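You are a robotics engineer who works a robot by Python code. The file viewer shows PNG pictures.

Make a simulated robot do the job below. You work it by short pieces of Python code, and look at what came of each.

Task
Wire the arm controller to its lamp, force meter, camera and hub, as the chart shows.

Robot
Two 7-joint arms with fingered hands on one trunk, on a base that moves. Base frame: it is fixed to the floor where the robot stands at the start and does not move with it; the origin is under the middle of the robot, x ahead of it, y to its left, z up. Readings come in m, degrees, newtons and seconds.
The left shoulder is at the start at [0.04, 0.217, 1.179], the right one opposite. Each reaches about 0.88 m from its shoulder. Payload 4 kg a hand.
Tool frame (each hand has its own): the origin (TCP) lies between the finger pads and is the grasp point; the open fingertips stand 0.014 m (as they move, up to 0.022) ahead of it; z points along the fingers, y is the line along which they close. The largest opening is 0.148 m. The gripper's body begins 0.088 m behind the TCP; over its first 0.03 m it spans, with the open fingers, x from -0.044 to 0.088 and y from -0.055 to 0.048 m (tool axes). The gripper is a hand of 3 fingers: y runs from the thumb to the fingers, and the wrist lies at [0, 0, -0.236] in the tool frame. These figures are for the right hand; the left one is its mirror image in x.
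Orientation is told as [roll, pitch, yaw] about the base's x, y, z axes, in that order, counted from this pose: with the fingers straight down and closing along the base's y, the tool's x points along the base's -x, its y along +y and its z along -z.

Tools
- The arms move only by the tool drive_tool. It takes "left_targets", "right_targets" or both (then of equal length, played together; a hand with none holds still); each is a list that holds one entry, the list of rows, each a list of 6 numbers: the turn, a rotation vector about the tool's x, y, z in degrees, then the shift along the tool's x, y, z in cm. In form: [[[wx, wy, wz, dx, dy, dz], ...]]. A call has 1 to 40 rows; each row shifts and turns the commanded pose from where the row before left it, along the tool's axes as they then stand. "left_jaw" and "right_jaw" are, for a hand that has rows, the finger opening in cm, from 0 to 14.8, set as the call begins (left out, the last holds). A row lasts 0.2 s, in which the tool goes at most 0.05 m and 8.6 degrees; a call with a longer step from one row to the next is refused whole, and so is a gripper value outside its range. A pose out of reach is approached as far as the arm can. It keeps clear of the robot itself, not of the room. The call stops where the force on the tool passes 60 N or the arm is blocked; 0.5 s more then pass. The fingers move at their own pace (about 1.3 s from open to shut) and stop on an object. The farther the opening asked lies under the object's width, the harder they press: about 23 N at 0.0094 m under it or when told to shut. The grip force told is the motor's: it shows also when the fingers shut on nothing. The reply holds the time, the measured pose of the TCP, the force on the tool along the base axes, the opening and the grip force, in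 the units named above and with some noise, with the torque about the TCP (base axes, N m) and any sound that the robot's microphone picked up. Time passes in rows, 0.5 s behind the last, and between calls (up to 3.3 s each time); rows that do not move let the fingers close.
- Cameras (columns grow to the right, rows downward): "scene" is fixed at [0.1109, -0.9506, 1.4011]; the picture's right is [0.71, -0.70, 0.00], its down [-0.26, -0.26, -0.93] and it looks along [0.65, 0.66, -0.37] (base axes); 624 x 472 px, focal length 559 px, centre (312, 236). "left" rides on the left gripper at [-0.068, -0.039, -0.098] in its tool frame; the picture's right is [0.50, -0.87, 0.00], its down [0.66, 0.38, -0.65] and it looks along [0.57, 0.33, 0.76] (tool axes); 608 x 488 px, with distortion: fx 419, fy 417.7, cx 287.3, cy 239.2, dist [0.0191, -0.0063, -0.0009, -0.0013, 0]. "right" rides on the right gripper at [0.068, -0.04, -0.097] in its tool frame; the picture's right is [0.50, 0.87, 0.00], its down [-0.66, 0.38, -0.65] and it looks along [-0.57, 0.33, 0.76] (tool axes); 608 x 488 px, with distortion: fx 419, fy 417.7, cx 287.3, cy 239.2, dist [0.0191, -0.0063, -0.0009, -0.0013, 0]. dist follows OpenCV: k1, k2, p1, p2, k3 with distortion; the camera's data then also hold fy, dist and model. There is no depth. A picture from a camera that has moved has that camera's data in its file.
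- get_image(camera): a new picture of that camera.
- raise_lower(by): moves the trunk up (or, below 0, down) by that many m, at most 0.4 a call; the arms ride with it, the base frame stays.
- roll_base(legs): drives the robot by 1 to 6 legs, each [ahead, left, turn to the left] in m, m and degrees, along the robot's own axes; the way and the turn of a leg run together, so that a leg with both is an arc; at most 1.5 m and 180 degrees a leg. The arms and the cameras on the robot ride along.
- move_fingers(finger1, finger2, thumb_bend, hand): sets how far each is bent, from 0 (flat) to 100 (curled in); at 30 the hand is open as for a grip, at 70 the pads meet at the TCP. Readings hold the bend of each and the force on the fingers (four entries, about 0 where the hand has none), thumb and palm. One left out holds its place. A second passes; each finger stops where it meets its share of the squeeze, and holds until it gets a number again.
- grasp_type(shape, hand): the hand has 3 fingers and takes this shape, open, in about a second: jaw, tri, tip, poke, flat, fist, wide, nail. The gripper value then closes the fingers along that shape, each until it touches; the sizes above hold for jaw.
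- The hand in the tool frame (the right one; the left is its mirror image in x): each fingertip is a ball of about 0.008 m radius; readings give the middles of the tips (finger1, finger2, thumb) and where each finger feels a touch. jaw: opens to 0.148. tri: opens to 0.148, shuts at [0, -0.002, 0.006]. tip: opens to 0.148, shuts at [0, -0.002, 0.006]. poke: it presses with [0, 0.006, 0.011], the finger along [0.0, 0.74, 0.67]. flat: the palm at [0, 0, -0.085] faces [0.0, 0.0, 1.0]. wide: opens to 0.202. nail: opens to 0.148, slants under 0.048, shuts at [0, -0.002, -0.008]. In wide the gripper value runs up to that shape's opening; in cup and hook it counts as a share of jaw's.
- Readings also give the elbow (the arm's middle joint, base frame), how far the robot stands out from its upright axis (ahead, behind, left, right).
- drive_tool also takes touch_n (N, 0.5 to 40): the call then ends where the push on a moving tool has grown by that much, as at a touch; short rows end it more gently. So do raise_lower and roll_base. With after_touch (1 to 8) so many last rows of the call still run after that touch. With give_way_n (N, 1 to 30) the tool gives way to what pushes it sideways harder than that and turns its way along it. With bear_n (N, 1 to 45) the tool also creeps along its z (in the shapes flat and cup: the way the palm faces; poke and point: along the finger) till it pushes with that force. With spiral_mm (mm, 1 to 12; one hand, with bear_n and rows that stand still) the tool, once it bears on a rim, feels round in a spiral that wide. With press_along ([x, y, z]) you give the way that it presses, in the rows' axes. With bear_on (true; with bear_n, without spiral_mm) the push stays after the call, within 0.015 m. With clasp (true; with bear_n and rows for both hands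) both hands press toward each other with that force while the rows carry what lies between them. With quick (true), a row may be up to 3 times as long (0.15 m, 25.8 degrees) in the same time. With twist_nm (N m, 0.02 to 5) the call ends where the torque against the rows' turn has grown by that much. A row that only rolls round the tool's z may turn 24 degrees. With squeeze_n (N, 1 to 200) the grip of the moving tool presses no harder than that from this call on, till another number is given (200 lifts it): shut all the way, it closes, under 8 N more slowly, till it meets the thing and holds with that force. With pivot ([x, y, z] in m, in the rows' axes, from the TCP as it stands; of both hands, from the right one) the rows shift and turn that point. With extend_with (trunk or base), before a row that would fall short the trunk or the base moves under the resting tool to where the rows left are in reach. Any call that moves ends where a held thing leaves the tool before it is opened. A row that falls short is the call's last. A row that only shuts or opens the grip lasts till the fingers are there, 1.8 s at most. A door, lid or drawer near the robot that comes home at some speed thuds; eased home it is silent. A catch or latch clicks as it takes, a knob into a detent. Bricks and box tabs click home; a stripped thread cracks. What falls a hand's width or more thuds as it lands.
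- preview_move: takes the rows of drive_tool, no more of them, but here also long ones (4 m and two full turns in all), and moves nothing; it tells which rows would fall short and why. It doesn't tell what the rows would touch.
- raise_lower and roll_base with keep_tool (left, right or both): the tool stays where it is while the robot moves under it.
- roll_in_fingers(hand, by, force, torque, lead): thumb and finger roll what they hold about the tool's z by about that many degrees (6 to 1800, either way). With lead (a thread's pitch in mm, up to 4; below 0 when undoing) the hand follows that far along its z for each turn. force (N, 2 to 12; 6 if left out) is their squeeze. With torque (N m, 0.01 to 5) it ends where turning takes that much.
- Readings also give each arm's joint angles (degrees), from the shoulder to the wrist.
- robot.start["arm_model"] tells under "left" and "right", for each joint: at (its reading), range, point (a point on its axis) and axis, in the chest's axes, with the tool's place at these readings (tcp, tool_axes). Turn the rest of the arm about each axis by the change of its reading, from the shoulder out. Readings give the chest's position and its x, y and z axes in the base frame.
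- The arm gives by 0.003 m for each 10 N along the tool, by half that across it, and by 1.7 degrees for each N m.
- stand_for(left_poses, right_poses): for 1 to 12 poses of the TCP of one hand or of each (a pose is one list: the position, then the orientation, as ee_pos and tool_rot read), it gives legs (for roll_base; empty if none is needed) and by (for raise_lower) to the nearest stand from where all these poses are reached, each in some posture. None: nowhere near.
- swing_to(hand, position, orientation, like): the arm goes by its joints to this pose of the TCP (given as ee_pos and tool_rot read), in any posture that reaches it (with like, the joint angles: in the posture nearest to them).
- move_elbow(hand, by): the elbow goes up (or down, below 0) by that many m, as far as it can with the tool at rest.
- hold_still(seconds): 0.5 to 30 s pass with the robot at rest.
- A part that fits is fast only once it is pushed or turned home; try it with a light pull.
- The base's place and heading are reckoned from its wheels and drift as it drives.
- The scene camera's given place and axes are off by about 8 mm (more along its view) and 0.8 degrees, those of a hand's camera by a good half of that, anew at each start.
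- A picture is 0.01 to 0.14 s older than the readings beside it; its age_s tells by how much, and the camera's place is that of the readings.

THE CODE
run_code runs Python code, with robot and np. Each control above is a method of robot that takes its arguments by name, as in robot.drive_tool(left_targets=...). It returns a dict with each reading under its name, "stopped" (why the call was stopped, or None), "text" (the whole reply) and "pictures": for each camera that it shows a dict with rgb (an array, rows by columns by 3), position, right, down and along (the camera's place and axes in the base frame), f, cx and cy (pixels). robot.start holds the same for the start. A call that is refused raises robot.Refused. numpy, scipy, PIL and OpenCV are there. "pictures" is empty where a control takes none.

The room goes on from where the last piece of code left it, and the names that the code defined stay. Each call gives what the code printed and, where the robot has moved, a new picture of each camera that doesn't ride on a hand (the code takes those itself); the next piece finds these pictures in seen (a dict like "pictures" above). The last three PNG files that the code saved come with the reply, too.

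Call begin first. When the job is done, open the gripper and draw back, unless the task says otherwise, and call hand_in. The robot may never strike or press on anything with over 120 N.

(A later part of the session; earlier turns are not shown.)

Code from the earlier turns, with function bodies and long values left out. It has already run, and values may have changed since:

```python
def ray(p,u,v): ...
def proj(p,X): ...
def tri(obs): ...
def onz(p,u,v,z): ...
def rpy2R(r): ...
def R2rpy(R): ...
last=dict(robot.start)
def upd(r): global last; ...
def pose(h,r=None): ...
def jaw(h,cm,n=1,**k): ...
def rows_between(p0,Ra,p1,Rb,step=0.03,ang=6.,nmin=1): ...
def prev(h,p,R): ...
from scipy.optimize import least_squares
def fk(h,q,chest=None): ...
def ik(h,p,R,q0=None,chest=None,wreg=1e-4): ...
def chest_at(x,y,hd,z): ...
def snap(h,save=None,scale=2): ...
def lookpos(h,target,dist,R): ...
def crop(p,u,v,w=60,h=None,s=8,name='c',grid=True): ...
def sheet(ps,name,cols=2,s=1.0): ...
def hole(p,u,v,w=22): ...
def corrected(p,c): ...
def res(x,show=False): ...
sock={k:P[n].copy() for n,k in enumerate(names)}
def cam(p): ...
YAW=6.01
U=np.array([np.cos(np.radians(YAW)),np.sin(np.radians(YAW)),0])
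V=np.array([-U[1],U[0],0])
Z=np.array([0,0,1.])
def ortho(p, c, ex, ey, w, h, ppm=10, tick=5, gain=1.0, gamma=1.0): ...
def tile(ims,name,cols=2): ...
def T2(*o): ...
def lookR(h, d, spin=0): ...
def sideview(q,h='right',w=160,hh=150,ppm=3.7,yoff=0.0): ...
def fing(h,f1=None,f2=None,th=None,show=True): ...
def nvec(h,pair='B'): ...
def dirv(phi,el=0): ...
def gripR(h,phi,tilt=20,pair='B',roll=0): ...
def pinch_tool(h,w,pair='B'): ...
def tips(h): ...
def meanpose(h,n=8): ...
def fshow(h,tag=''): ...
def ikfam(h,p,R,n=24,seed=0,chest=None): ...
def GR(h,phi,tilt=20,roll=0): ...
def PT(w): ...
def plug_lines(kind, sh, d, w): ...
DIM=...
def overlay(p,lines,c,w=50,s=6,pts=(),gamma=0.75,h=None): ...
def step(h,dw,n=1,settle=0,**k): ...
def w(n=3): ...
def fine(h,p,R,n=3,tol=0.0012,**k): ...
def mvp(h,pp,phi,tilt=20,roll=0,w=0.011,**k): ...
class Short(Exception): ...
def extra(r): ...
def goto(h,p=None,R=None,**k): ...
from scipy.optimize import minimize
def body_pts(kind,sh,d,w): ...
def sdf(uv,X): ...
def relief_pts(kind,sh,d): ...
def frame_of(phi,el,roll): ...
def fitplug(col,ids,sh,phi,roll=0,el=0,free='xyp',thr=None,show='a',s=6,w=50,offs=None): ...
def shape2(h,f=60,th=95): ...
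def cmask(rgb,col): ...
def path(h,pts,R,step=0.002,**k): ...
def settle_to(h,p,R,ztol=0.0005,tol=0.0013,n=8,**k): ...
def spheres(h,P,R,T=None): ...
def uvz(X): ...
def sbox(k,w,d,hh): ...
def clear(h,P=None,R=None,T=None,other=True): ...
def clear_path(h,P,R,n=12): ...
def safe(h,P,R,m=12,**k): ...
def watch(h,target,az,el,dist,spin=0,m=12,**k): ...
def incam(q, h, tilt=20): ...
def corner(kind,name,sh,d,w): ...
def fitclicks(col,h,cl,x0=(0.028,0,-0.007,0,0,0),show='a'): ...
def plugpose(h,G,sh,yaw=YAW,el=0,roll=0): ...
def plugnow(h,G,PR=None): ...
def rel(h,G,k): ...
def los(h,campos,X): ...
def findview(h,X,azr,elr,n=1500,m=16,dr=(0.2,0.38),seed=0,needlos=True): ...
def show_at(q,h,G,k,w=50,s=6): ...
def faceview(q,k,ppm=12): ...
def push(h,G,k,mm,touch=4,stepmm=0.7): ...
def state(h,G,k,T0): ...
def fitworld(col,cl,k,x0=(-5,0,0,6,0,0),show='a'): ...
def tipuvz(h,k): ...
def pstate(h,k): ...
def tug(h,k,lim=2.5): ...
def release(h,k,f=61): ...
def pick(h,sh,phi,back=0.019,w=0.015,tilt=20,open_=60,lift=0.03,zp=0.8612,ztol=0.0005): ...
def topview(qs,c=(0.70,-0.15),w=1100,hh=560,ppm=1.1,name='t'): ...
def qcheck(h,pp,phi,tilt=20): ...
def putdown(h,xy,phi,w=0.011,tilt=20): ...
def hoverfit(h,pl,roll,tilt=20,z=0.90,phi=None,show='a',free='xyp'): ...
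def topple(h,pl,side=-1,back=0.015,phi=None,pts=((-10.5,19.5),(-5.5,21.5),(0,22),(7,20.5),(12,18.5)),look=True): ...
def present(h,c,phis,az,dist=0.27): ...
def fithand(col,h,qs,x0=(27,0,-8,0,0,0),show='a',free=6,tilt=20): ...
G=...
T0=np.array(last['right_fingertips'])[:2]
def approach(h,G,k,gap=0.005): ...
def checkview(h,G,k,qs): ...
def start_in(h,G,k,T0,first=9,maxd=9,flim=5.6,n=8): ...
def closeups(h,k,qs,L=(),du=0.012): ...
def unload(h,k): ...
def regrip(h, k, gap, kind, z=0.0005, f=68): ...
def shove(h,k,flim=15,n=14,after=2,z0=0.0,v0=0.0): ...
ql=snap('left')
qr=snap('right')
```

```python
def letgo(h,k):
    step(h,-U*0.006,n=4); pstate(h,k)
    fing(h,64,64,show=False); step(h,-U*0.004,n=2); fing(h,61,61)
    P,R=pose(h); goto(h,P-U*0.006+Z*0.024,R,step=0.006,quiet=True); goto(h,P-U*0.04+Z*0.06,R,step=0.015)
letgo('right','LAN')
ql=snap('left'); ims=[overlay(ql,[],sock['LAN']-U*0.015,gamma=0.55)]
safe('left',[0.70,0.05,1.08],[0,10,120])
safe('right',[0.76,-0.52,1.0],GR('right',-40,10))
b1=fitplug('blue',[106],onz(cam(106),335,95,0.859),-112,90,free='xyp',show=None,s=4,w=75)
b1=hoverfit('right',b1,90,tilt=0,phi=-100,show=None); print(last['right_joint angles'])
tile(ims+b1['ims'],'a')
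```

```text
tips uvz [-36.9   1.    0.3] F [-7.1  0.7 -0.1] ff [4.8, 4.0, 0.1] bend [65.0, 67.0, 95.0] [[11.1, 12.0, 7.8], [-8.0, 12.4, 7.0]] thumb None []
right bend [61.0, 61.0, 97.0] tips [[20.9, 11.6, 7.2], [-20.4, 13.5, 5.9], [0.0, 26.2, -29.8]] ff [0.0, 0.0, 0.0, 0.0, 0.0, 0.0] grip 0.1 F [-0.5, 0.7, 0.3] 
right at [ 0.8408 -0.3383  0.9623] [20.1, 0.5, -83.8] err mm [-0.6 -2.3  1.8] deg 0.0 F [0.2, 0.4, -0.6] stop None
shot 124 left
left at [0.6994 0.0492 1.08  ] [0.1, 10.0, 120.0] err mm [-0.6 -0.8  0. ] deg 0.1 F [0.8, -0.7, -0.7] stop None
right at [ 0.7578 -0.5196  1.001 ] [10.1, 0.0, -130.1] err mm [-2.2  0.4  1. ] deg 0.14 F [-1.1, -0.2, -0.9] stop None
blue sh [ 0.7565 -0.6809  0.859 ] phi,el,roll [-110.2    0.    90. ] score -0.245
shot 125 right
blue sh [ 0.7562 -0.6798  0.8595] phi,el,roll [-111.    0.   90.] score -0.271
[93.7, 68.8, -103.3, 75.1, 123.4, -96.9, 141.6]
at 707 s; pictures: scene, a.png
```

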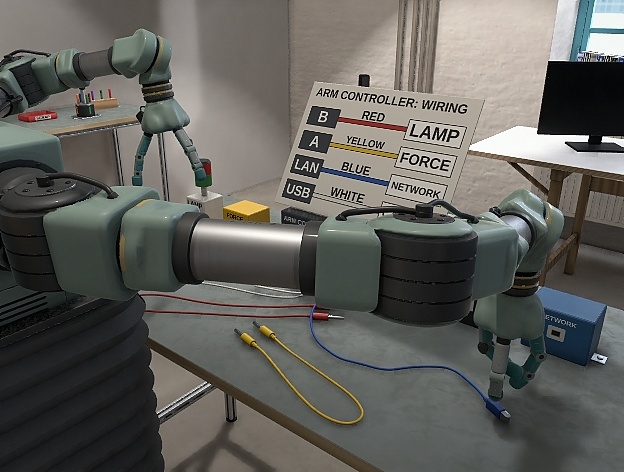

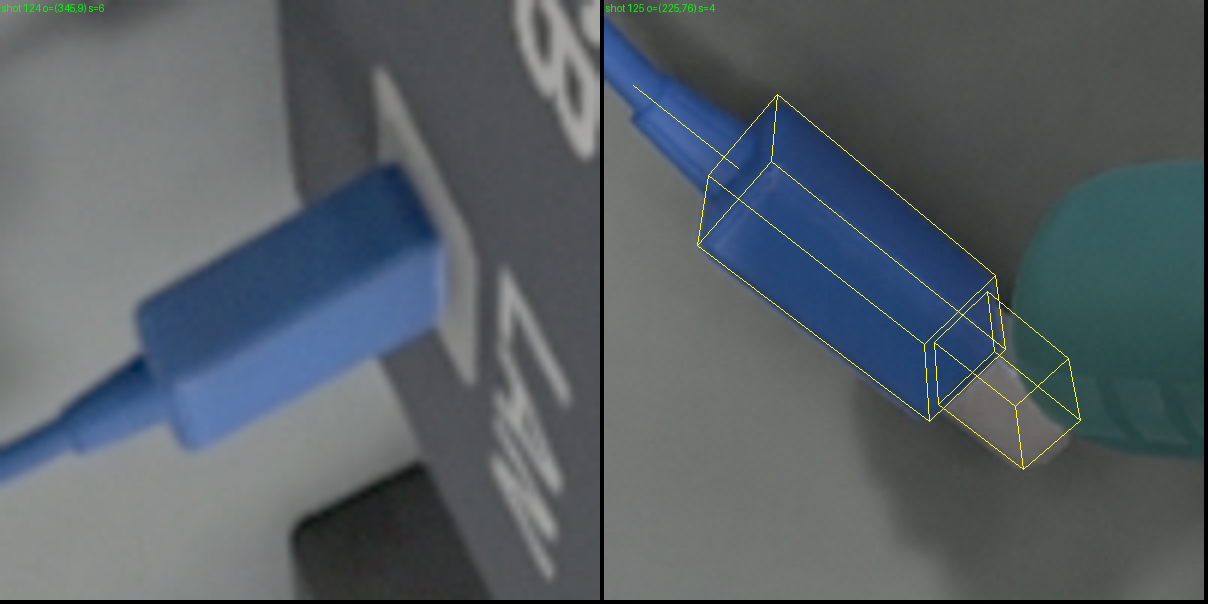

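```python
def handR(h,d,up,tilt):
    # fingers point along -up, leaning toward d by tilt; tool y toward d
    t=np.radians(tilt); z=np.sin(t)*d-np.cos(t)*up; y=np.cos(t)*d+np.sin(t)*up
    return np.array([np.cross(y,z),y,z]).T
def ftips(h,lat,y,th=(0,0.026,-0.030)):
    s=1 if h=='right' else -1; return np.array([[s*lat,y,0.006],[-s*lat,y,0.006],th])
d=np.array([0,1.,0]);wv=np.array([0,0,1.]);tv=np.cross(d,wv)
for tA in (20,30,35):
  for bA,bB in ((0.005,0.022),(0.004,0.023),(0.007,0.021)):
    RA=handR('left',-d,wv,tA);PA=-bA*d-RA@np.array([0,0.004,0.006])
    CA,rA=spheres('left',PA,RA,ftips('left',0.0118,0.004))
    o=[]
    for sgn in (1,-1):
      RB=handR('right',d,sgn*tv,20);PB=-bB*d-RB@np.array([0,0.008,0.006])
      for lat,y in ((0.0205,0.0118),(0.0138,0.008)):
        CB,rB=spheres('right',PB,RB,ftips('right',lat,y))
        D=np.linalg.norm(CA[:,None]-CB[None],axis=2)-rA[:,None]-rB[None]; i,j=np.unravel_index(D.argmin(),D.shape); o.append((round(D.min()*1000,1),int(i),int(j)))
    print(tA,bA,bB,o)
for c_ in ([0.72,-0.15,1.0],[0.76,-0.15,0.97]):
  for phi in (95,):
    for rA in (45,60,70,-20,-35):
        d=dirv(phi); l=dirv(phi+90)   # l points toward the robot
        up=lambda a:np.cos(np.radians(a))*Z+np.sin(np.radians(a))*l
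        rB=rA-90 if rA>0 else rA+90
        RA=handR('left',-d,up(rA),30);RB=handR('right',d,up(rB),20)
        qa,ea=ik('left',np.array(c_),RA,q0=[85,35,-90,90,110,-95,-20],wreg=3e-4);qb,eb=ik('right',np.array(c_),RB,q0=[85,35,-90,90,110,-95,0],wreg=3e-4)
        print(c_,rA,rB,qa.round(),round(ea,3),qb.round(),round(eb,3))
```

```text
20 0.005 0.022 [(np.float64(-7.3), 9, 3), (np.float64(-5.1), 9, 3), (np.float64(-7.3), 3, 9), (np.float64(-5.1), 3, 9)]
20 0.004 0.023 [(np.float64(-5.6), 9, 3), (np.float64(-3.5), 9, 3), (np.float64(-5.6), 3, 9), (np.float64(-3.5), 3, 9)]
20 0.007 0.021 [(np.float64(-9.7), 9, 3), (np.float64(-7.5), 9, 3), (np.float64(-9.7), 3, 9), (np.float64(-7.5), 3, 9)]
30 0.005 0.022 [(np.float64(-0.3), 8, 2), (np.float64(0.9), 8, 2), (np.float64(-0.3), 2, 8), (np.float64(0.9), 2, 8)]
30 0.004 0.023 [(np.float64(1.6), 8, 2), (np.float64(2.6), 7, 1), (np.float64(1.6), 2, 8), (np.float64(2.6), 1, 7)]
30 0.007 0.021 [(np.float64(-2.9), 8, 2), (np.float64(-2.1), 8, 2), (np.float64(-2.9), 2, 8), (np.float64(-2.1), 2, 8)]
35 0.005 0.022 [(np.float64(2.4), 8, 2), (np.float64(2.1), 7, 1), (np.float64(2.4), 2, 8), (np.float64(2.1), 1, 7)]
35 0.004 0.023 [(np.float64(3.9), 12, 1), (np.float64(3.5), 7, 1), (np.float64(3.9), 12, 7), (np.float64(3.5), 1, 7)]
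35 0.007 0.021 [(np.float64(-0.4), 8, 2), (np.float64(0.2), 7, 1), (np.float64(-0.4), 2, 8), (np.float64(0.2), 1, 7)]
[0.72, -0.15, 1.0] 45 -45 [ 68.  26. -72. 129.  64. -93.  20.] 0.0 [  75.   16.  -61.   64.  161. -136.   29.] 0.36
[0.72, -0.15, 1.0] 60 -30 [ 58.  26. -72. 134.  42. -94.  14.] 0.0 [  87.   19.  -83.   68.  161. -119.    9.] 0.001
[0.72, -0.15, 1.0] 70 -20 [ 54.  27. -76. 135.  25. -89.  11.] 0.001 [  91.   23.  -87.   80.  150. -105.    4.] 0.0
[0.72, -0.15, 1.0] -20 70 [ 88.  18. -85.  78. 147. -93.  -1.] 0.0 [  63.   32.  -86.  141.   31. -109.   30.] 0.0
[0.72, -0.15, 1.0] -35 55 [  83.   12.  -77.   61.  161. -114.    7.] 0.001 [  70.   32.  -80.  139.   56. -109.   34.] 0.0
[0.76, -0.15, 0.97] 45 -45 [ 65.  26. -72. 120.  58. -83.   9.] 0.0 [  84.   -6.  -57.    5.  161. -161.   11.] 0.237
[0.76, -0.15, 0.97] 60 -30 [ 56.  26. -72. 124.  36. -81.   6.] 0.0 [  85.   13.  -83.   51.  161. -125.    2.] 0.001
[0.76, -0.15, 0.97] 70 -20 [ 53.  27. -76. 125.  19. -76.   6.] 0.001 [  87.   19.  -85.   66.  149. -109.   -2.] 0.0
[0.76, -0.15, 0.97] -20 70 [ 84.  13. -82.  63. 146. -99.  -7.] 0.0 [ 62.  34. -88. 131.  22. -94.  26.] 0.001
[0.76, -0.15, 0.97] -35 55 [  81.    3.  -75.   38.  161. -125.    1.] 0.001 [ 67.  33. -81. 130.  47. -95.  24.] 0.0
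at 707 s; pictures: none, as the robot has not moved
```

```python
pick('right',b1['sh'],b1['phi'],w=0.011,open_=61,zp=0.8625,ztol=0.001,back=0.016,tilt=0)
watch('left',[0.72,-0.08,0.855],-75,-46,0.50)
mvp('right',[0.79,-0.62,1.0],-70,tilt=0,step=0.012)
mvp('right',[0.78,-0.45,1.10],10,tilt=0,step=0.012)
mvp('right',[0.76,-0.22,1.10],75,tilt=0,step=0.012); qs=[snap('left')]
print(clear('right'))
mvp('right',[0.75,-0.04,0.98],100,tilt=0,step=0.012); qs.append(snap('left')); print(clear('right'),last['right_joint angles'])
mvp('right',[0.745,0.02,0.90],100,tilt=0,step=0.012); qs.append(snap('left'));fshow('right')
sheet(qs,'r')
```

```text
settled 2 [-0.8  0.6 -0.5] [0.1, 0.2, -0.7]
right bend [68.0, 68.0, 100.0] tips [[12.6, 3.1, 5.5], [-11.0, 3.1, 5.9], [0.0, 26.2, -29.8]] ff [6.6, 6.8, 0.1, 0.0, 0.0, 0.0] grip 6.9 F [-0.3, -0.5, 1.0] 
[[0.0069, 0.0031, 0.0055], [-0.0047, 0.0041, 0.0059], None] [[ 0.774  -0.6653  0.8628]
 [ 0.752  -0.6566  0.8624]]
right at [ 0.7638 -0.6575  0.8971] [0.1, -0.1, 159.1] err mm [ 0.4  0.3 -1.2] deg 0.2 F [-0.4, -0.2, -0.1] stop None
 714.9 [68.0, 68.0, 100.0] [[12.6, 3.1, 5.5], [-11.0, 3.1, 5.9], [0.0, 26.2, -29.8]] [6.6, 6.6, 0.0, 0.0, 0.0, 0.1]
[[0.0071, 0.0032, 0.0056], [-0.0052, 0.0033, 0.0058], None]
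left at [0.6531 0.1737 1.1213] [1.5, 2.8, 135.1] err mm [-0.   0.2 -0.8] deg 0.17 F [-0.7, 0.3, -0.4] stop None
right at [ 0.7847 -0.6125  1.0051] [0.0, 0.2, -160.1] err mm [-2.6  0.2 -0.9] deg 0.22 F [-0.1, -0.8, -0.2] stop None
right at [ 0.7742 -0.4538  1.1062] [0.1, 0.0, -80.0] err mm [ 1.9 -2.4  0.2] deg 0.1 F [-0.6, 0.0, -1.6] stop None
right at [ 0.7553 -0.227   1.1058] [-0.3, -0.1, -15.0] err mm [-2.7  0.5 -0.2] deg 0.32 F [0.7, -0.1, 0.0] stop None
shot 126 left
{'chart': 195, 'ctl': 201, 'table': 238}
right at [ 0.752  -0.0451  0.9867] [0.3, 0.0, 10.0] err mm [0.6 2.6 0.7] deg 0.3 F [0.6, -0.1, -0.7] stop None
shot 127 left
{'hand': 94, 'table': 119, 'ctl': 123} [83.6, -2.2, -68.2, 69.4, 127.8, -137.5, 26.5]
right at [0.747  0.0113 0.905 ] [0.0, -0.1, 9.9] err mm [ 0.6 -1.  -1. ] deg 0.14 F [-0.1, -0.1, 0.0] stop None
shot 128 left
 736.1 [68.0, 69.0, 100.0] [[12.6, 3.1, 5.5], [-11.0, 3.1, 5.9], [0.0, 26.2, -29.8]] [6.6, 6.6, 0.0, 0.0, 0.0, 0.0]
at 736 s; pictures: scene, r.png
```

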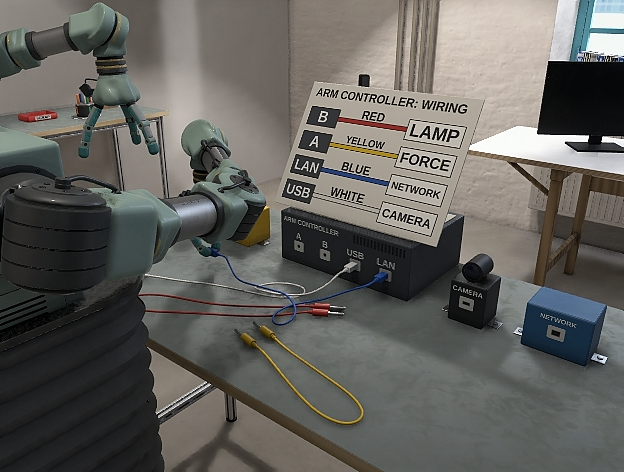

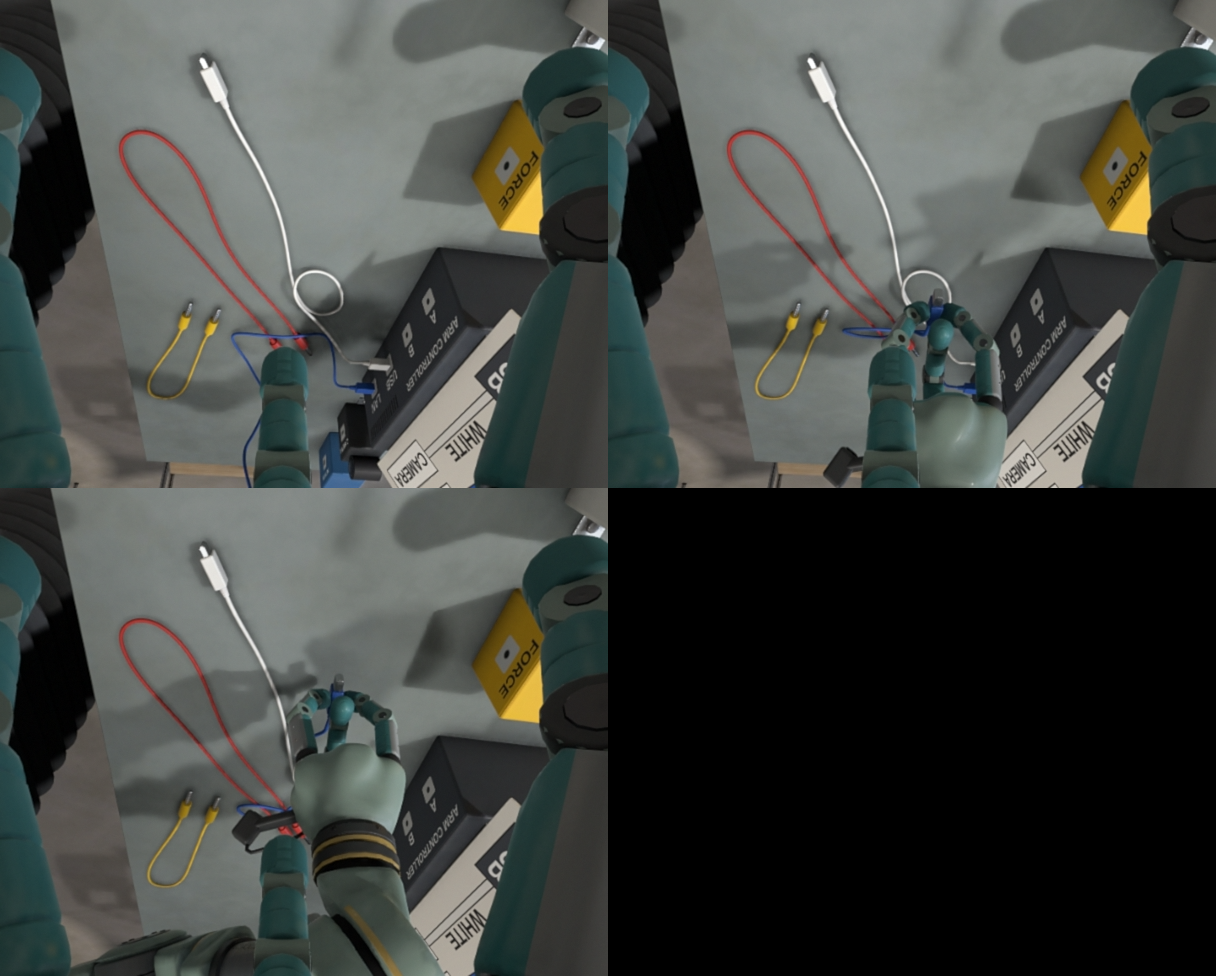

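```python
putdown('right',[0.745,0.025],100,tilt=0)
qr=snap('right')
safe('right',[0.72,-0.25,1.02],GR('right',95))
ql=snap('left')
sheet([qr,ql],'r')
```

```text
right at [0.7465 0.0175 0.8831] [0.0, -0.1, 9.9] err mm [0.1 0.2 2.1] deg 0.14 F [0.3, 0.5, -0.5] stop None
right at [0.7467 0.0176 0.8674] [0.0, -0.1, 10.0] err mm [0.3 0.3 6.4] deg 0.1 F [-0.8, 0.2, 1.5] stop stopped in row 12 (right hand): the force on the tool changed by as much as was asked; the commanded pose now lies on the row's line, as far along as the tool got
right bend [60.0, 60.0, 97.0] tips [[22.6, 12.4, 6.1], [-22.5, 13.1, 6.0], [0.0, 25.5, -29.2]] ff [0.0, 0.0, 0.0, 0.0, 0.0, 0.1] grip 0.1 F [-0.3, -0.6, -0.7] 
right at [0.7449 0.0172 0.9016] [0.0, -0.1, 9.9] err mm [-1.8 -0.3 -0.6] deg 0.1 F [-0.1, -0.2, 0.4] stop None
shot 129 right
right at [ 0.7227 -0.2493  1.0231] [20.1, 0.1, 5.3] err mm [2.7 0.7 3.1] deg 0.33 F [-0.2, 1.0, 0.1] stop None
shot 130 left
at 747 s; pictures: scene, r.png
```

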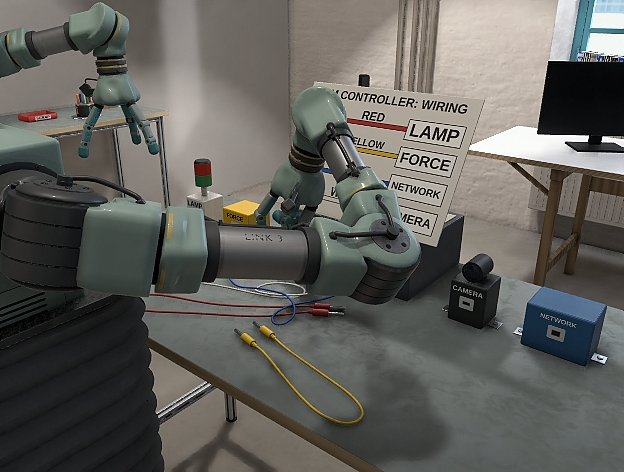

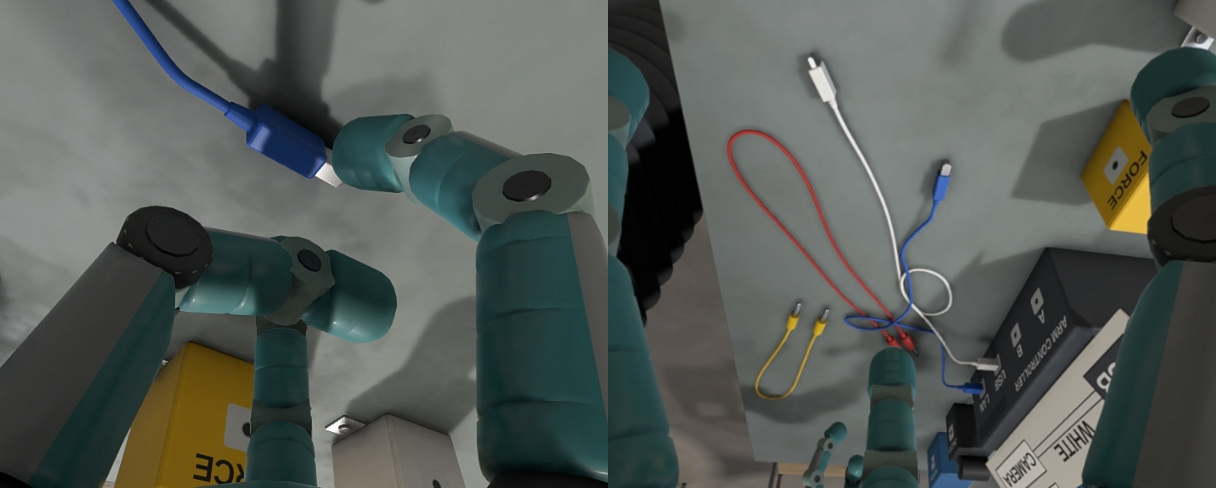

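```python
b1=fitplug('blue',[129,130],onz(cam(129),318,165,0.859),92,90,free='xyzp',show=None)
shape2('left',61)
def hover_rev(h,pl,tilt=38,z=0.895,back=0.0055):
    c_=pl['sh']-back*pl['d'];R=GR(h,pl['phi']-180,tilt)
    safe(h,np.array([c_[0],c_[1],z+0.07])-R@PT(0.011),R)
    safe(h,np.array([c_[0],c_[1],z])-R@PT(0.011),R,step=0.012,settle=1);print(last[h+'_joint angles'],clear(h))
    return snap(h)
ql=hover_rev('left',b1)
b1=fitplug('blue',[ql['id']],[*b1['sh'][:2],0.8595],b1['phi'],90,free='xyp',s=4,w=75)
```

```text
blue sh [0.7414 0.0326 0.862 ] phi,el,roll [97.3  0.  90. ] score -0.225
left 750.2 [61.0, 61.0, 98.0] [[-22.1, 12.3, 6.0], [21.5, 13.0, 6.2], [-0.7, 25.3, -34.0]] [0.0, 0.0, 0.0, 0.0, 0.1, 0.0]
left at [0.7409 0.0371 0.9665] [38.2, 0.0, -172.4] err mm [0.  0.2 1.6] deg 0.33 F [0.5, -0.2, 0.2] stop None
left at [0.7418 0.0371 0.8943] [37.9, 0.2, -173.1] err mm [ 0.9  0.2 -0.6] deg 0.49 F [0.1, -0.4, 0.5] stop None
[79.1, 46.7, -90.4, 90.2, 131.6, -66.7, -38.7] {'table': 36, 'force': 89, 'post': 100}
shot 131 left
blue sh [0.7437 0.0308 0.8595] phi,el,roll [99.8  0.  90. ] score -0.196
at 755 s; pictures: scene, a.png
```

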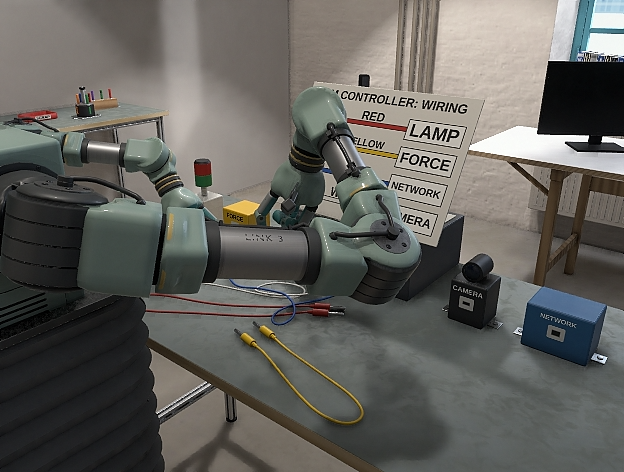

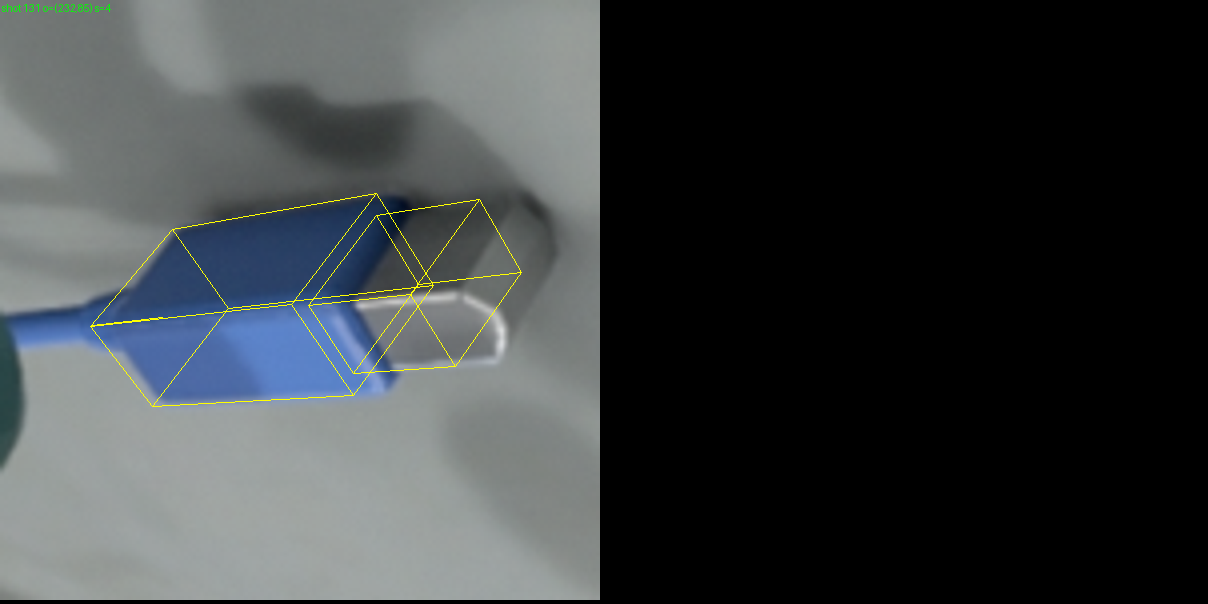

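```python
def nose_pts(kind,sh,d,w):
    D=DIM[kind];t=np.cross(d,w)
    return np.array([sh+d*s+w*i*D['nW']/2+t*j*D.get('nT',D['nW'])/2 for s in(0,D['n']) for i in(1,-1) for j in(1,-1)])
def fitplug(col,ids,sh,phi,roll=0,el=0,free='xyp',show='a',s=4,w=75):
    kind=col if col in DIM else 'ban'; data=[]
    x0=np.r_[np.array(sh)*1000,phi,el,roll].astype(float); idx=['xyzper'.index(c) for c in free]
    cams=[cam(i) if isinstance(i,int) else i for i in ids]
    def prep(x):
        data.clear(); d,wv=frame_of(*x[3:]); c=x[:3]/1000-d*0.018
        for q in cams:
            u,v=proj(q,c);dist=np.linalg.norm(c-q['position']);ww=int(419*0.034/dist)
            u0,u1,v0,v1=max(0,int(u-ww)),min(608,int(u+ww)),max(0,int(v-ww)),min(488,int(v+ww))
            m,val=cmask(q['rgb'][v0:v1,u0:u1],col); vv,uu=np.mgrid[v0:v1,u0:u1]
            data.append((q,np.c_[uu.ravel(),vv.ravel()].astype(float),((m-0.5)*val).ravel(),ww))
    def cost(y,soft):
        x=x0.copy();x[idx]=y;d,wv=frame_of(*x[3:]);p=x[:3]/1000;c=0
        B=body_pts(kind,p,d,wv);Rl=relief_pts(kind,p,d);N=nose_pts(kind,p,d,wv)
        for q,X,m,ww in data:
            sd=np.minimum(sdf(proj(q,B),X),sdf(proj(q,Rl),X))
            if (q['position']-p)@d>0: sd=np.maximum(sd,-sdf(proj(q,N),X))
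            c-=(m/(1+np.exp(np.clip(sd/soft,-30,30)))).sum()/ww**2
        return c
    for soft,sz in((2.0,4),(0.5,1)):
        prep(x0); y=x0[idx]; sc=np.array([1,1,1,3,3,5.])[idx]*sz
        o=minimize(cost,y,args=(soft,),method='Nelder-Mead',options=dict(initial_simplex=np.vstack([y,y+np.diag(sc)]),xatol=0.05,fatol=1e-5,maxfev=600)); x0[idx]=o.x
    d,wv=frame_of(*x0[3:]);p=x0[:3]/1000
    print(col,'sh',p,'phi,el,roll',x0[3:].round(1),'score',round(o.fun/len(ids),3))
    ims=[overlay(q,plug_lines(kind,p,d,wv),p-0.008*d,w=w,s=s) for q in cams]
    if show: tile(ims,show,cols=2 if s*w>200 else 3)
    return dict(sh=p,d=d,w=wv,phi=x0[3],el=x0[4],roll=x0[5],col=col,kind=kind,ims=ims)
b1=fitplug('blue',[ql['id']],[0.743,0.034,0.8595],b1['phi'],90,free='xyp',show=None); ims=b1['ims']
c_=b1['sh']-0.006*b1['d']
pick('left',c_,b1['phi']-180,back=0,w=0.011,tilt=38,open_=63,zp=0.8635,ztol=0.0008,lift=0.04)
ql=snap('left')
tile(ims+[overlay(ql,[],tips('left')[:2].mean(0),w=100,s=3)],'a')
```

```text
blue sh [0.7437 0.0347 0.8595] phi,el,roll [97.4  0.  90. ] score -0.177
settled 6 [-0.6 -0.2  0.5] [-0.7, -1.2, -0.8]
left bend [68.0, 68.0, 98.0] tips [[-11.9, 4.0, 5.6], [10.8, 3.4, 5.4], [-0.2, 24.5, -28.9]] ff [8.0, 7.8, 0.0, 0.0, 0.0, 0.0] grip 8.0 F [-0.2, -1.4, 2.5] 
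[[-0.006, 0.0039, 0.0049], [0.0066, 0.0038, 0.0053], None] [[0.7324 0.0285 0.8632]
 [0.7549 0.032  0.8629]]
left at [0.7439 0.0388 0.9042] [38.0, 0.1, -172.6] err mm [ 0.5  2.2 -0.9] deg 0.1 F [0.4, 0.2, -0.7] stop None
 766.3 [68.0, 69.0, 99.0] [[-11.8, 2.6, 5.1], [10.8, 3.4, 5.3], [-0.2, 24.5, -28.9]] [7.4, 7.3, 0.0, 0.0, 0.0, 0.0]
[[-0.0057, 0.0029, 0.0062], [0.0052, 0.0032, 0.0046], None]
shot 132 left
at 766 s; pictures: scene, a.png
```

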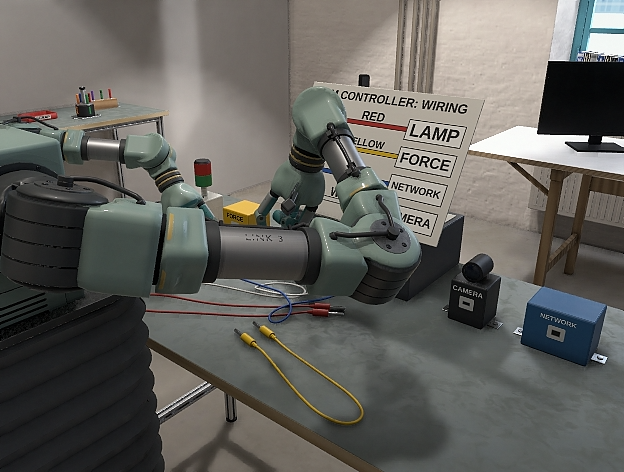

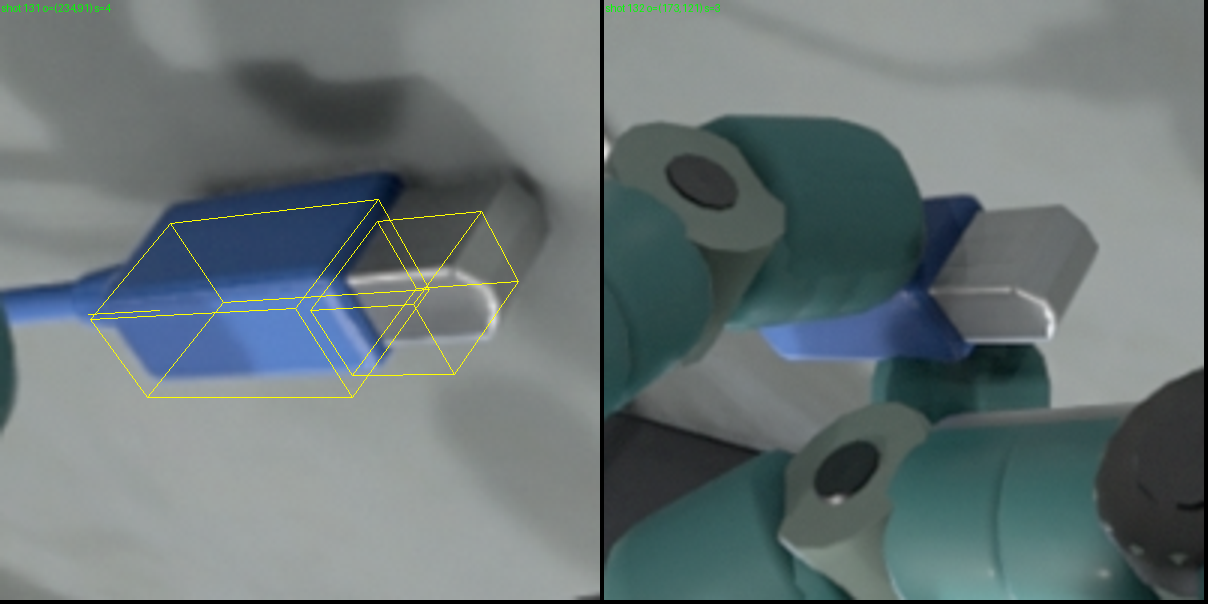

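```python
dH=dirv(95); lH=dirv(185); upH=lambda a:np.cos(np.radians(a))*Z+np.sin(np.radians(a))*lH
cH=np.array([0.76,-0.08,0.985])
RA=handR('left',-dH,upH(68),38); RB=handR('right',dH,upH(-22),20)
goto('left',pose('left')[0]+[0.005,-0.03,0.06],step=0.012)
PA=cH-RA@np.array([0,0.003,0.0055]); print(clear_path('left',PA,RA))
safe('left',PA,RA,step=0.01,ang=4,settle=1); fshow('left'); print(last['left_joint angles'],last['left_elbow'])
fing('right',58,58)
PB=cH-0.017*dH-RB@np.array([0,0.008,0.006])
safe('right',PB-0.075*dH+0.03*upH(-22),RB,step=0.015,settle=1); qa=snap('right')
safe('right',PB-0.04*dH+0.02*upH(-22),RB,step=0.01,settle=1); qb=snap('right'); ql=snap('left')
print(last['right_joint angles'],clear('right'))
c_=tips('left')[:2].mean(0)
tile([overlay(q,[],c_-0.008*dH,w=100,s=3) for q in(qa,qb,ql)],'a')
```

```text
left at [0.7478 0.0076 0.9648] [37.9, 0.1, -172.7] err mm [-1.1 -1.2  0.6] deg 0.14 F [-0.5, -0.8, 0.2] stop None
{'table': 63, 'force': 128, 'ctl': 128}
left at [ 0.7583 -0.0722  0.9865] [38.3, 68.2, -174.2] err mm [1.1 2.3 0.6] deg 0.57 F [0.9, -0.6, 0.2] stop None
 772.3 [68.0, 69.0, 98.0] [[-11.8, 2.6, 5.1], [10.8, 3.4, 5.3], [-0.2, 24.5, -28.9]] [7.3, 7.3, 0.0, 0.1, 0.0, 0.0]
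[60.1, 44.4, -77.0, 128.0, 23.2, -52.3, 0.2] [0.4637, 0.3074, 1.0378]
right bend [57.0, 57.0, 97.0] tips [[27.6, 15.7, 6.7], [-27.9, 15.9, 6.3], [0.2, 25.8, -29.3]] ff [0.0, 0.2, 0.0, 0.1, 0.1, 0.0] grip 0.1 F [-0.8, -0.5, -0.4] 
right at [ 0.7806 -0.1808  1.0144] [19.8, 22.0, 5.0] err mm [-0.5 -0.7 -1.1] deg 0.2 F [-0.7, 0.8, -0.3] stop None
shot 133 right
right at [ 0.7753 -0.1446  1.0062] [19.7, 22.1, 5.0] err mm [ 1.  1. -0.] deg 0.32 F [-0.3, -0.2, -0.7] stop None
shot 134 right
shot 135 left
[83.3, 13.1, -64.3, 58.3, 151.9, -135.2, 15.2] {'hand': 34, 'ctl': 95, 'chart': 101}
at 777 s; pictures: scene, a.png
```

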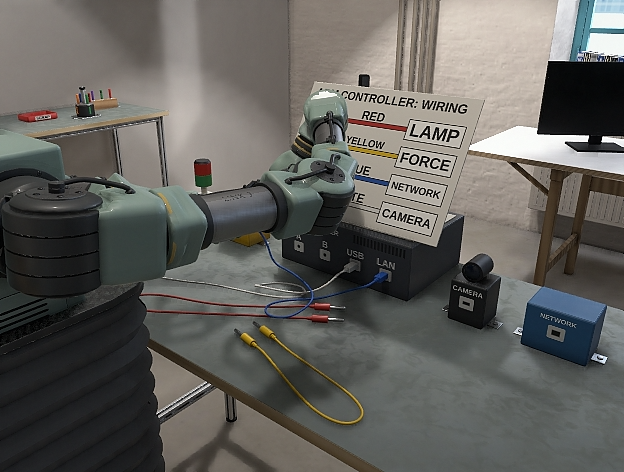

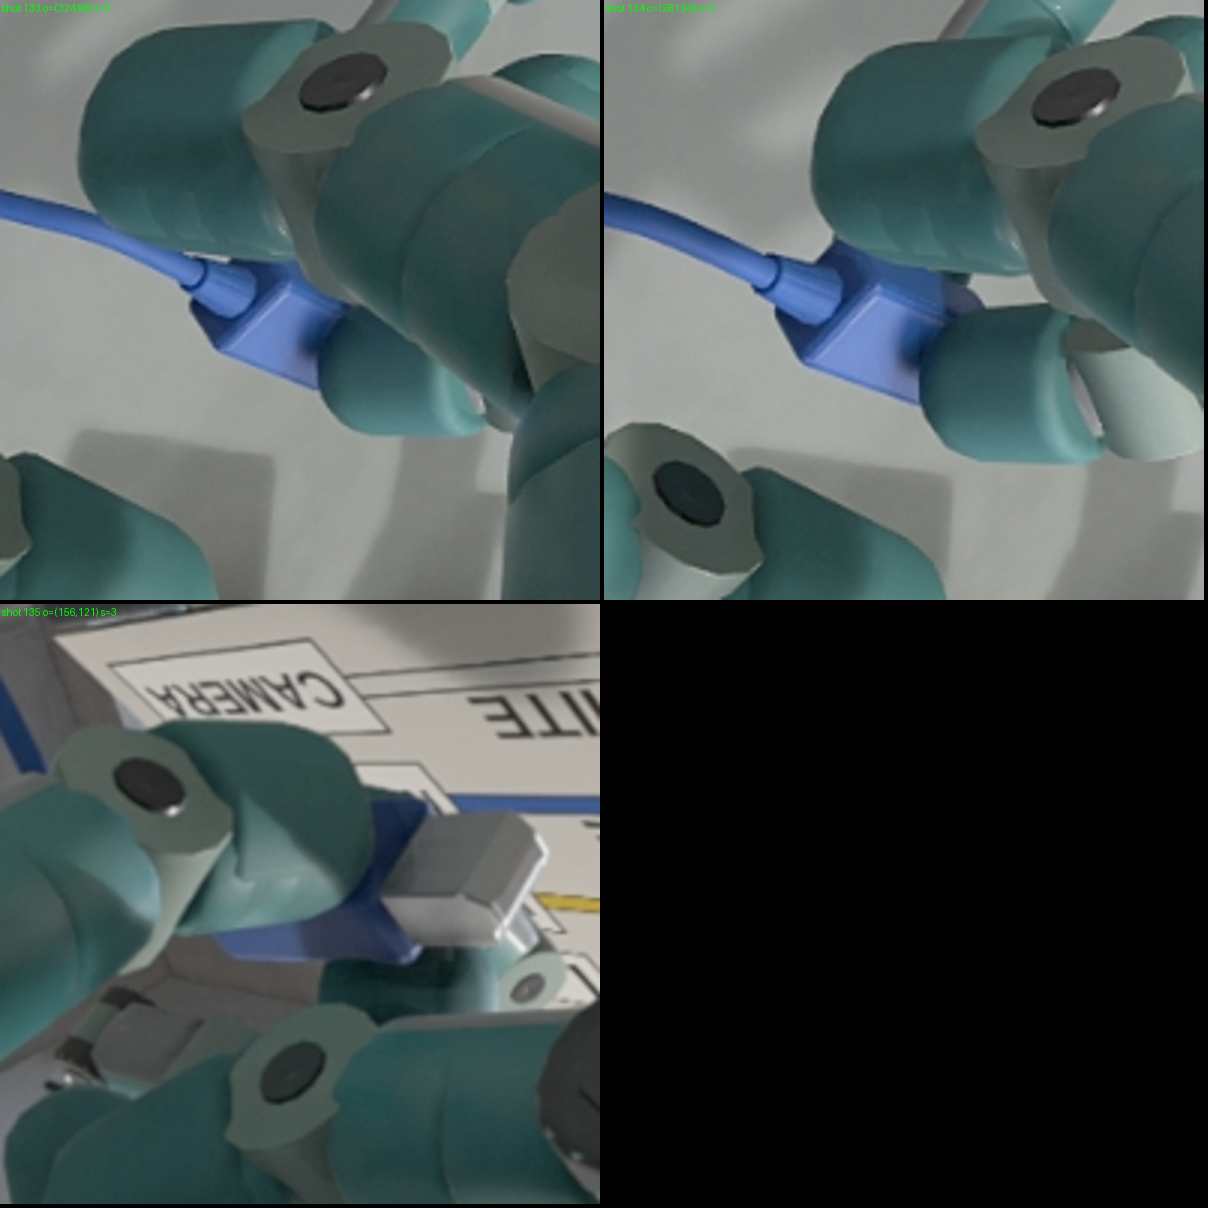

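```python
ORG={}
_ov=overlay
def overlay(p,lines,c,w=50,s=6,pts=(),gamma=0.75,h=None):
    q=cam(p);u,v=proj(q,c);ORG[q.get('id')]=((int(round(u-w)),int(round(v-(h or w)))),s)
    return _ov(p,lines,c,w,s,pts,gamma,h)
for q in (qa,qb,ql): overlay(q,[],c_-0.008*dH,w=100,s=3)
def fitfree(col,cl,sh0,phi0,roll0,show='a',prior=None):
    kind=col if col in DIM else 'ban'; og={i:ORG[i] for i in cl}; cs={i:cam(i) for i in cl}
    def f(x):
        d,w=frame_of(*x[3:6]);r=[]
        for n,(i,pts) in enumerate(cl.items()):
            o,s=og[i]
            for nm,(u,v) in pts.items(): r+=list((proj(cs[i],corner(kind,nm,x[:3]/1000,d,w))+x[6+2*n:8+2*n]-(np.array([u,v])/s-.5+o))/1.3)
        return np.r_[r,x[6:]/2,(x[5]-roll0)/20,x[4]/20]
    o=least_squares(f,np.r_[np.array(sh0)*1000,phi0,0,roll0,np.zeros(2*len(cl))]);x=o.x;sd=np.sqrt(np.diag(np.linalg.inv(o.jac.T@o.jac)))
    d,w=frame_of(*x[3:6]);print('pose',x[:6].round(1),'+-',sd[:6].round(1),'offs',x[6:].round(1),'rms',np.sqrt(np.mean(o.fun**2)).round(2))
    if show: tile([overlay(i,plug_lines(kind,x[:3]/1000,d,w),x[:3]/1000-0.012*d,w=300//og[i][1],s=og[i][1]) for i in cl],show)
    return dict(sh=x[:3]/1000,d=d,w=w,kind=kind,col=col,phi=x[3],el=x[4],roll=x[5])
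pl=fitfree('blue',{133:dict(rlt=(287,282),rrt=(216,350),rrb=(190,305)),134:dict(rlt=(274,285),rrt=(199,363),rrb=(172,311),rlb=(232,235)),135:dict(flb=(372,295),flt=(420,358),frb=(422,192),rlt=(228,354))},c_+0.005*dH,95,22)
t_=tips('left')[:2]-pl['sh'];up_=np.cross(pl['d'],pl['w'])
print('left tips in plug frame',(np.c_[t_@pl['d'],t_@pl['w'],t_@up_]*1000).round(1))
for back in (0.021,0.023):
    RB=handR('right',pl['d'],up_,20);PB=pl['sh']-back*pl['d']-RB@np.array([0,0.008,0.006])
    print(back,clear('right',PB,RB,ftips('right',0.0205,0.0118)),clear('right',PB,RB,ftips('right',0.0138,0.008)))
```

```text
pose [765.9 -71.2 982.9  87.2  -0.9  21.4] +- [0.8 1.  0.8 1.2 0.9 1.2] offs [ 1.  -0.6  0.1  1.4 -1.2 -0.3] rms 0.78
left tips in plug frame [[ -7.4   5.4 -12.3]
 [ -7.3   5.5  10.3]]
0.021 {'hand': -4, 'ctl': 90, 'chart': 101} {'hand': -4, 'ctl': 93, 'chart': 104}
0.023 {'hand': -2, 'ctl': 90, 'chart': 101} {'hand': -3, 'ctl': 94, 'chart': 104}
at 777 s; pictures: a.png
```

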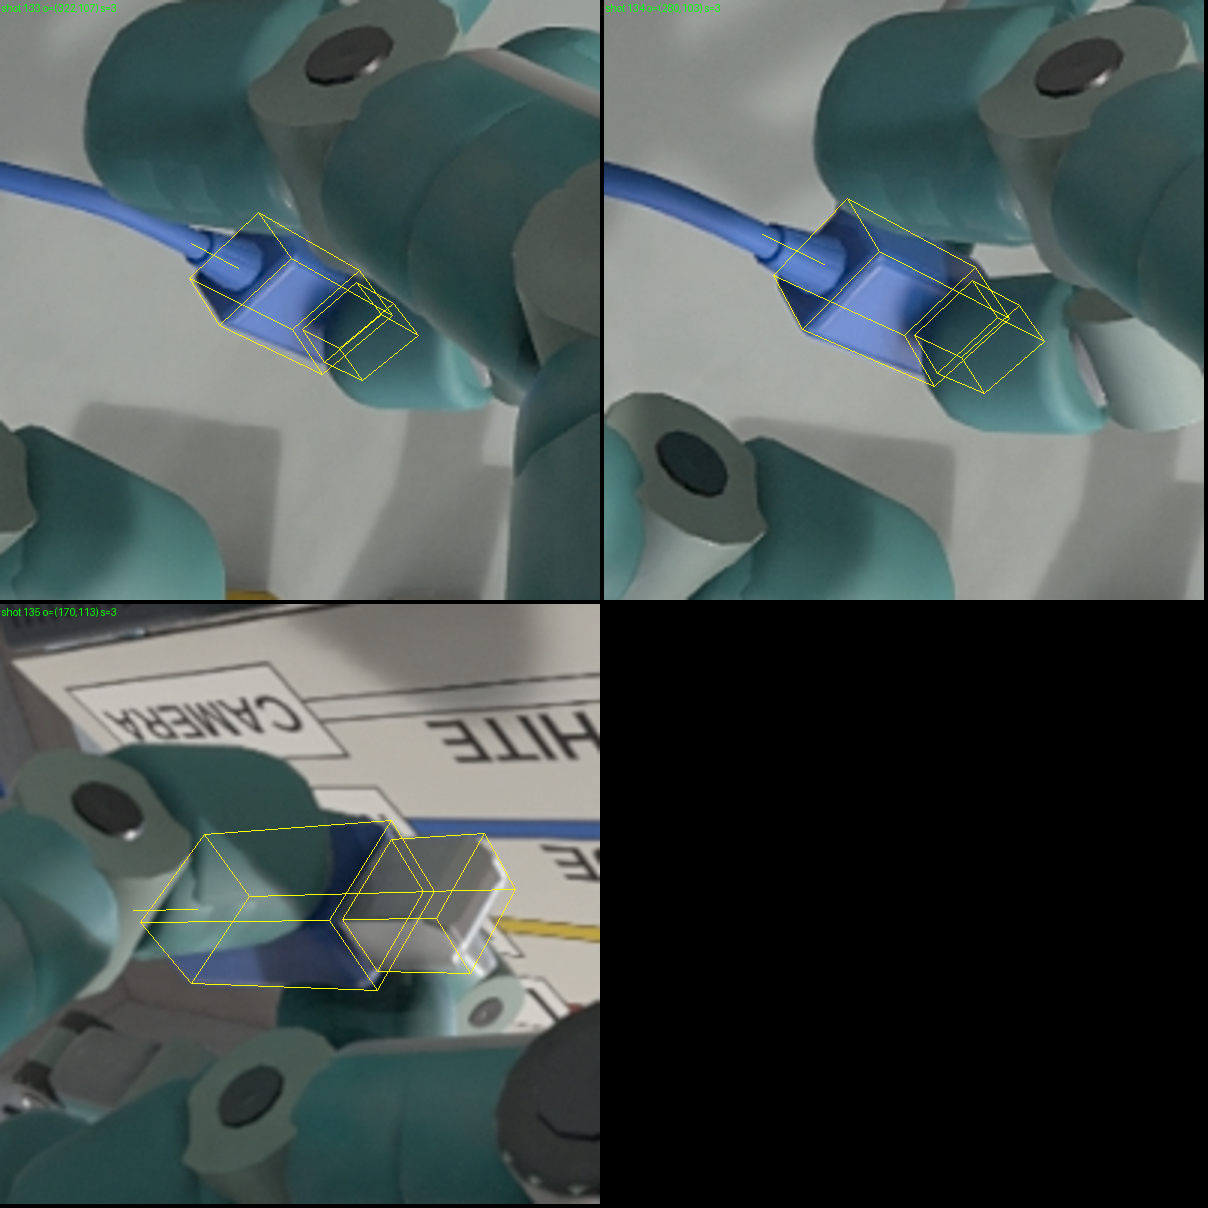

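```python
def hh(PB,RB,T):
    CA,rA=spheres('left',*pose('left'));CB,rB=spheres('right',PB,RB,T)
    D=np.linalg.norm(CA[:,None]-CB[None],axis=2)-rA[:,None]-rB[None]; i,j=np.unravel_index(D.argmin(),D.shape); return round(float(D.min())*1000,1),int(i),int(j)
for tilt in (20,28,35):
    for back in (0.022,0.024):
        for dz in (-0.001,0.002):
            RB=handR('right',pl['d'],up_,tilt);PB=pl['sh']-back*pl['d']+dz*up_-RB@np.array([0,0.007,0.006])
            print(tilt,back,dz,hh(PB,RB,ftips('right',0.0205,0.0118)),hh(PB,RB,ftips('right',0.0138,0.006)),ik('right',PB,RB,wreg=3e-4)[0].round())
```

```text
20 0.022 -0.001 (-4.4, 8, 2) (-2.0, 7, 1) [  80.   10.  -63.   62.  141. -126.   20.]
20 0.022 0.002 (-4.0, 8, 2) (-3.6, 7, 1) [  80.   10.  -63.   61.  142. -126.   20.]
20 0.024 -0.001 (-2.4, 8, 2) (-0.5, 7, 1) [  80.   11.  -63.   62.  142. -126.   20.]
20 0.024 0.002 (-2.6, 7, 1) (-2.0, 7, 1) [  80.   11.  -63.   62.  142. -126.   20.]
28 0.022 -0.001 (-1.6, 7, 1) (-0.6, 7, 1) [  75.   14.  -57.   68.  137. -119.   18.]
28 0.022 0.002 (-2.6, 7, 1) (-2.0, 7, 1) [  76.   14.  -57.   68.  137. -119.   18.]
28 0.024 -0.001 (-0.4, 7, 1) (1.0, 7, 1) [  75.   14.  -57.   69.  137. -119.   18.]
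28 0.024 0.002 (-1.4, 7, 1) (-0.3, 7, 1) [  75.   14.  -57.   68.  137. -119.   18.]
35 0.022 -0.001 (-0.5, 7, 1) (0.9, 7, 1) [  70.   17.  -52.   73.  133. -114.   16.]
35 0.022 0.002 (-1.4, 7, 1) (-0.5, 7, 1) [  71.   17.  -52.   73.  134. -114.   16.]
35 0.024 -0.001 (0.8, 7, 1) (2.5, 7, 1) [  70.   17.  -52.   73.  133. -114.   16.]
35 0.024 0.002 (-0.1, 7, 1) (1.3, 7, 1) [  71.   17.  -52.   73.  134. -114.   16.]
at 777 s; pictures: none, as the robot has not moved
```

```python
def take(pl,back=0.023,dz=-0.0005,tilt=30):
    up_=np.cross(pl['d'],pl['w']); fing('right',61,61,show=False)
    RB=handR('right',pl['d'],up_,tilt);PB=pl['sh']-back*pl['d']+dz*up_-RB@np.array([0,0.007,0.006])
    goto('right',PB-0.022*pl['d']+0.012*up_,RB,step=0.008,ang=3)
    goto('right',PB-0.004*pl['d'],RB,step=0.002,touch_n=2.5)
    settle_to('right',PB,RB,ztol=0.0009,tol=0.0011,n=6)
    fshow('left','L');fshow('right','R');print(last['left_ft_force'],last['right_ft_force'])
    t_=tips('right')[:2]-pl['sh'];print('right tips in plug frame',(np.c_[t_@pl['d'],t_@pl['w'],t_@up_]*1000).round(1))
take(pl)
qr=snap('right');ql=snap('left')
tile([overlay(q,[],pl['sh']-0.015*pl['d'],w=100,s=3) for q in(qr,ql)],'a')
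```

```text
right at [ 0.7679 -0.126   0.9951] [29.1, 21.6, -3.2] err mm [-0.2 -0.7 -0.9] deg 0.19 F [-0.9, -1.1, -0.2] stop None
right at [ 0.7656 -0.1066  0.987 ] [29.1, 21.6, -3.2] err mm [1.  0.6 2.5] deg 0.19 F [0.2, -0.7, -0.4] stop None
settled 5 [0.4 0.3 1.1] [0.0, 0.5, 0.3]
L 785.7 [68.0, 69.0, 99.0] [[-11.8, 2.6, 5.1], [10.8, 3.4, 5.3], [-0.6, 24.7, -28.9]] [7.5, 7.3, 0.0, 0.0, 0.1, 0.1]
R 785.7 [61.0, 61.0, 97.0] [[22.4, 11.9, 6.5], [-22.0, 12.2, 5.9], [-0.5, 25.3, -29.1]] [0.0, 0.0, 0.0, 0.0, 0.0, 0.1]
[-0.6, -0.7, -0.5] [0.0, 0.5, 0.3]
right tips in plug frame [[-18.2  22.5   2.6]
 [-18.2 -21.9   3.6]]
shot 136 right
shot 137 left
at 786 s; pictures: scene, a.png
```

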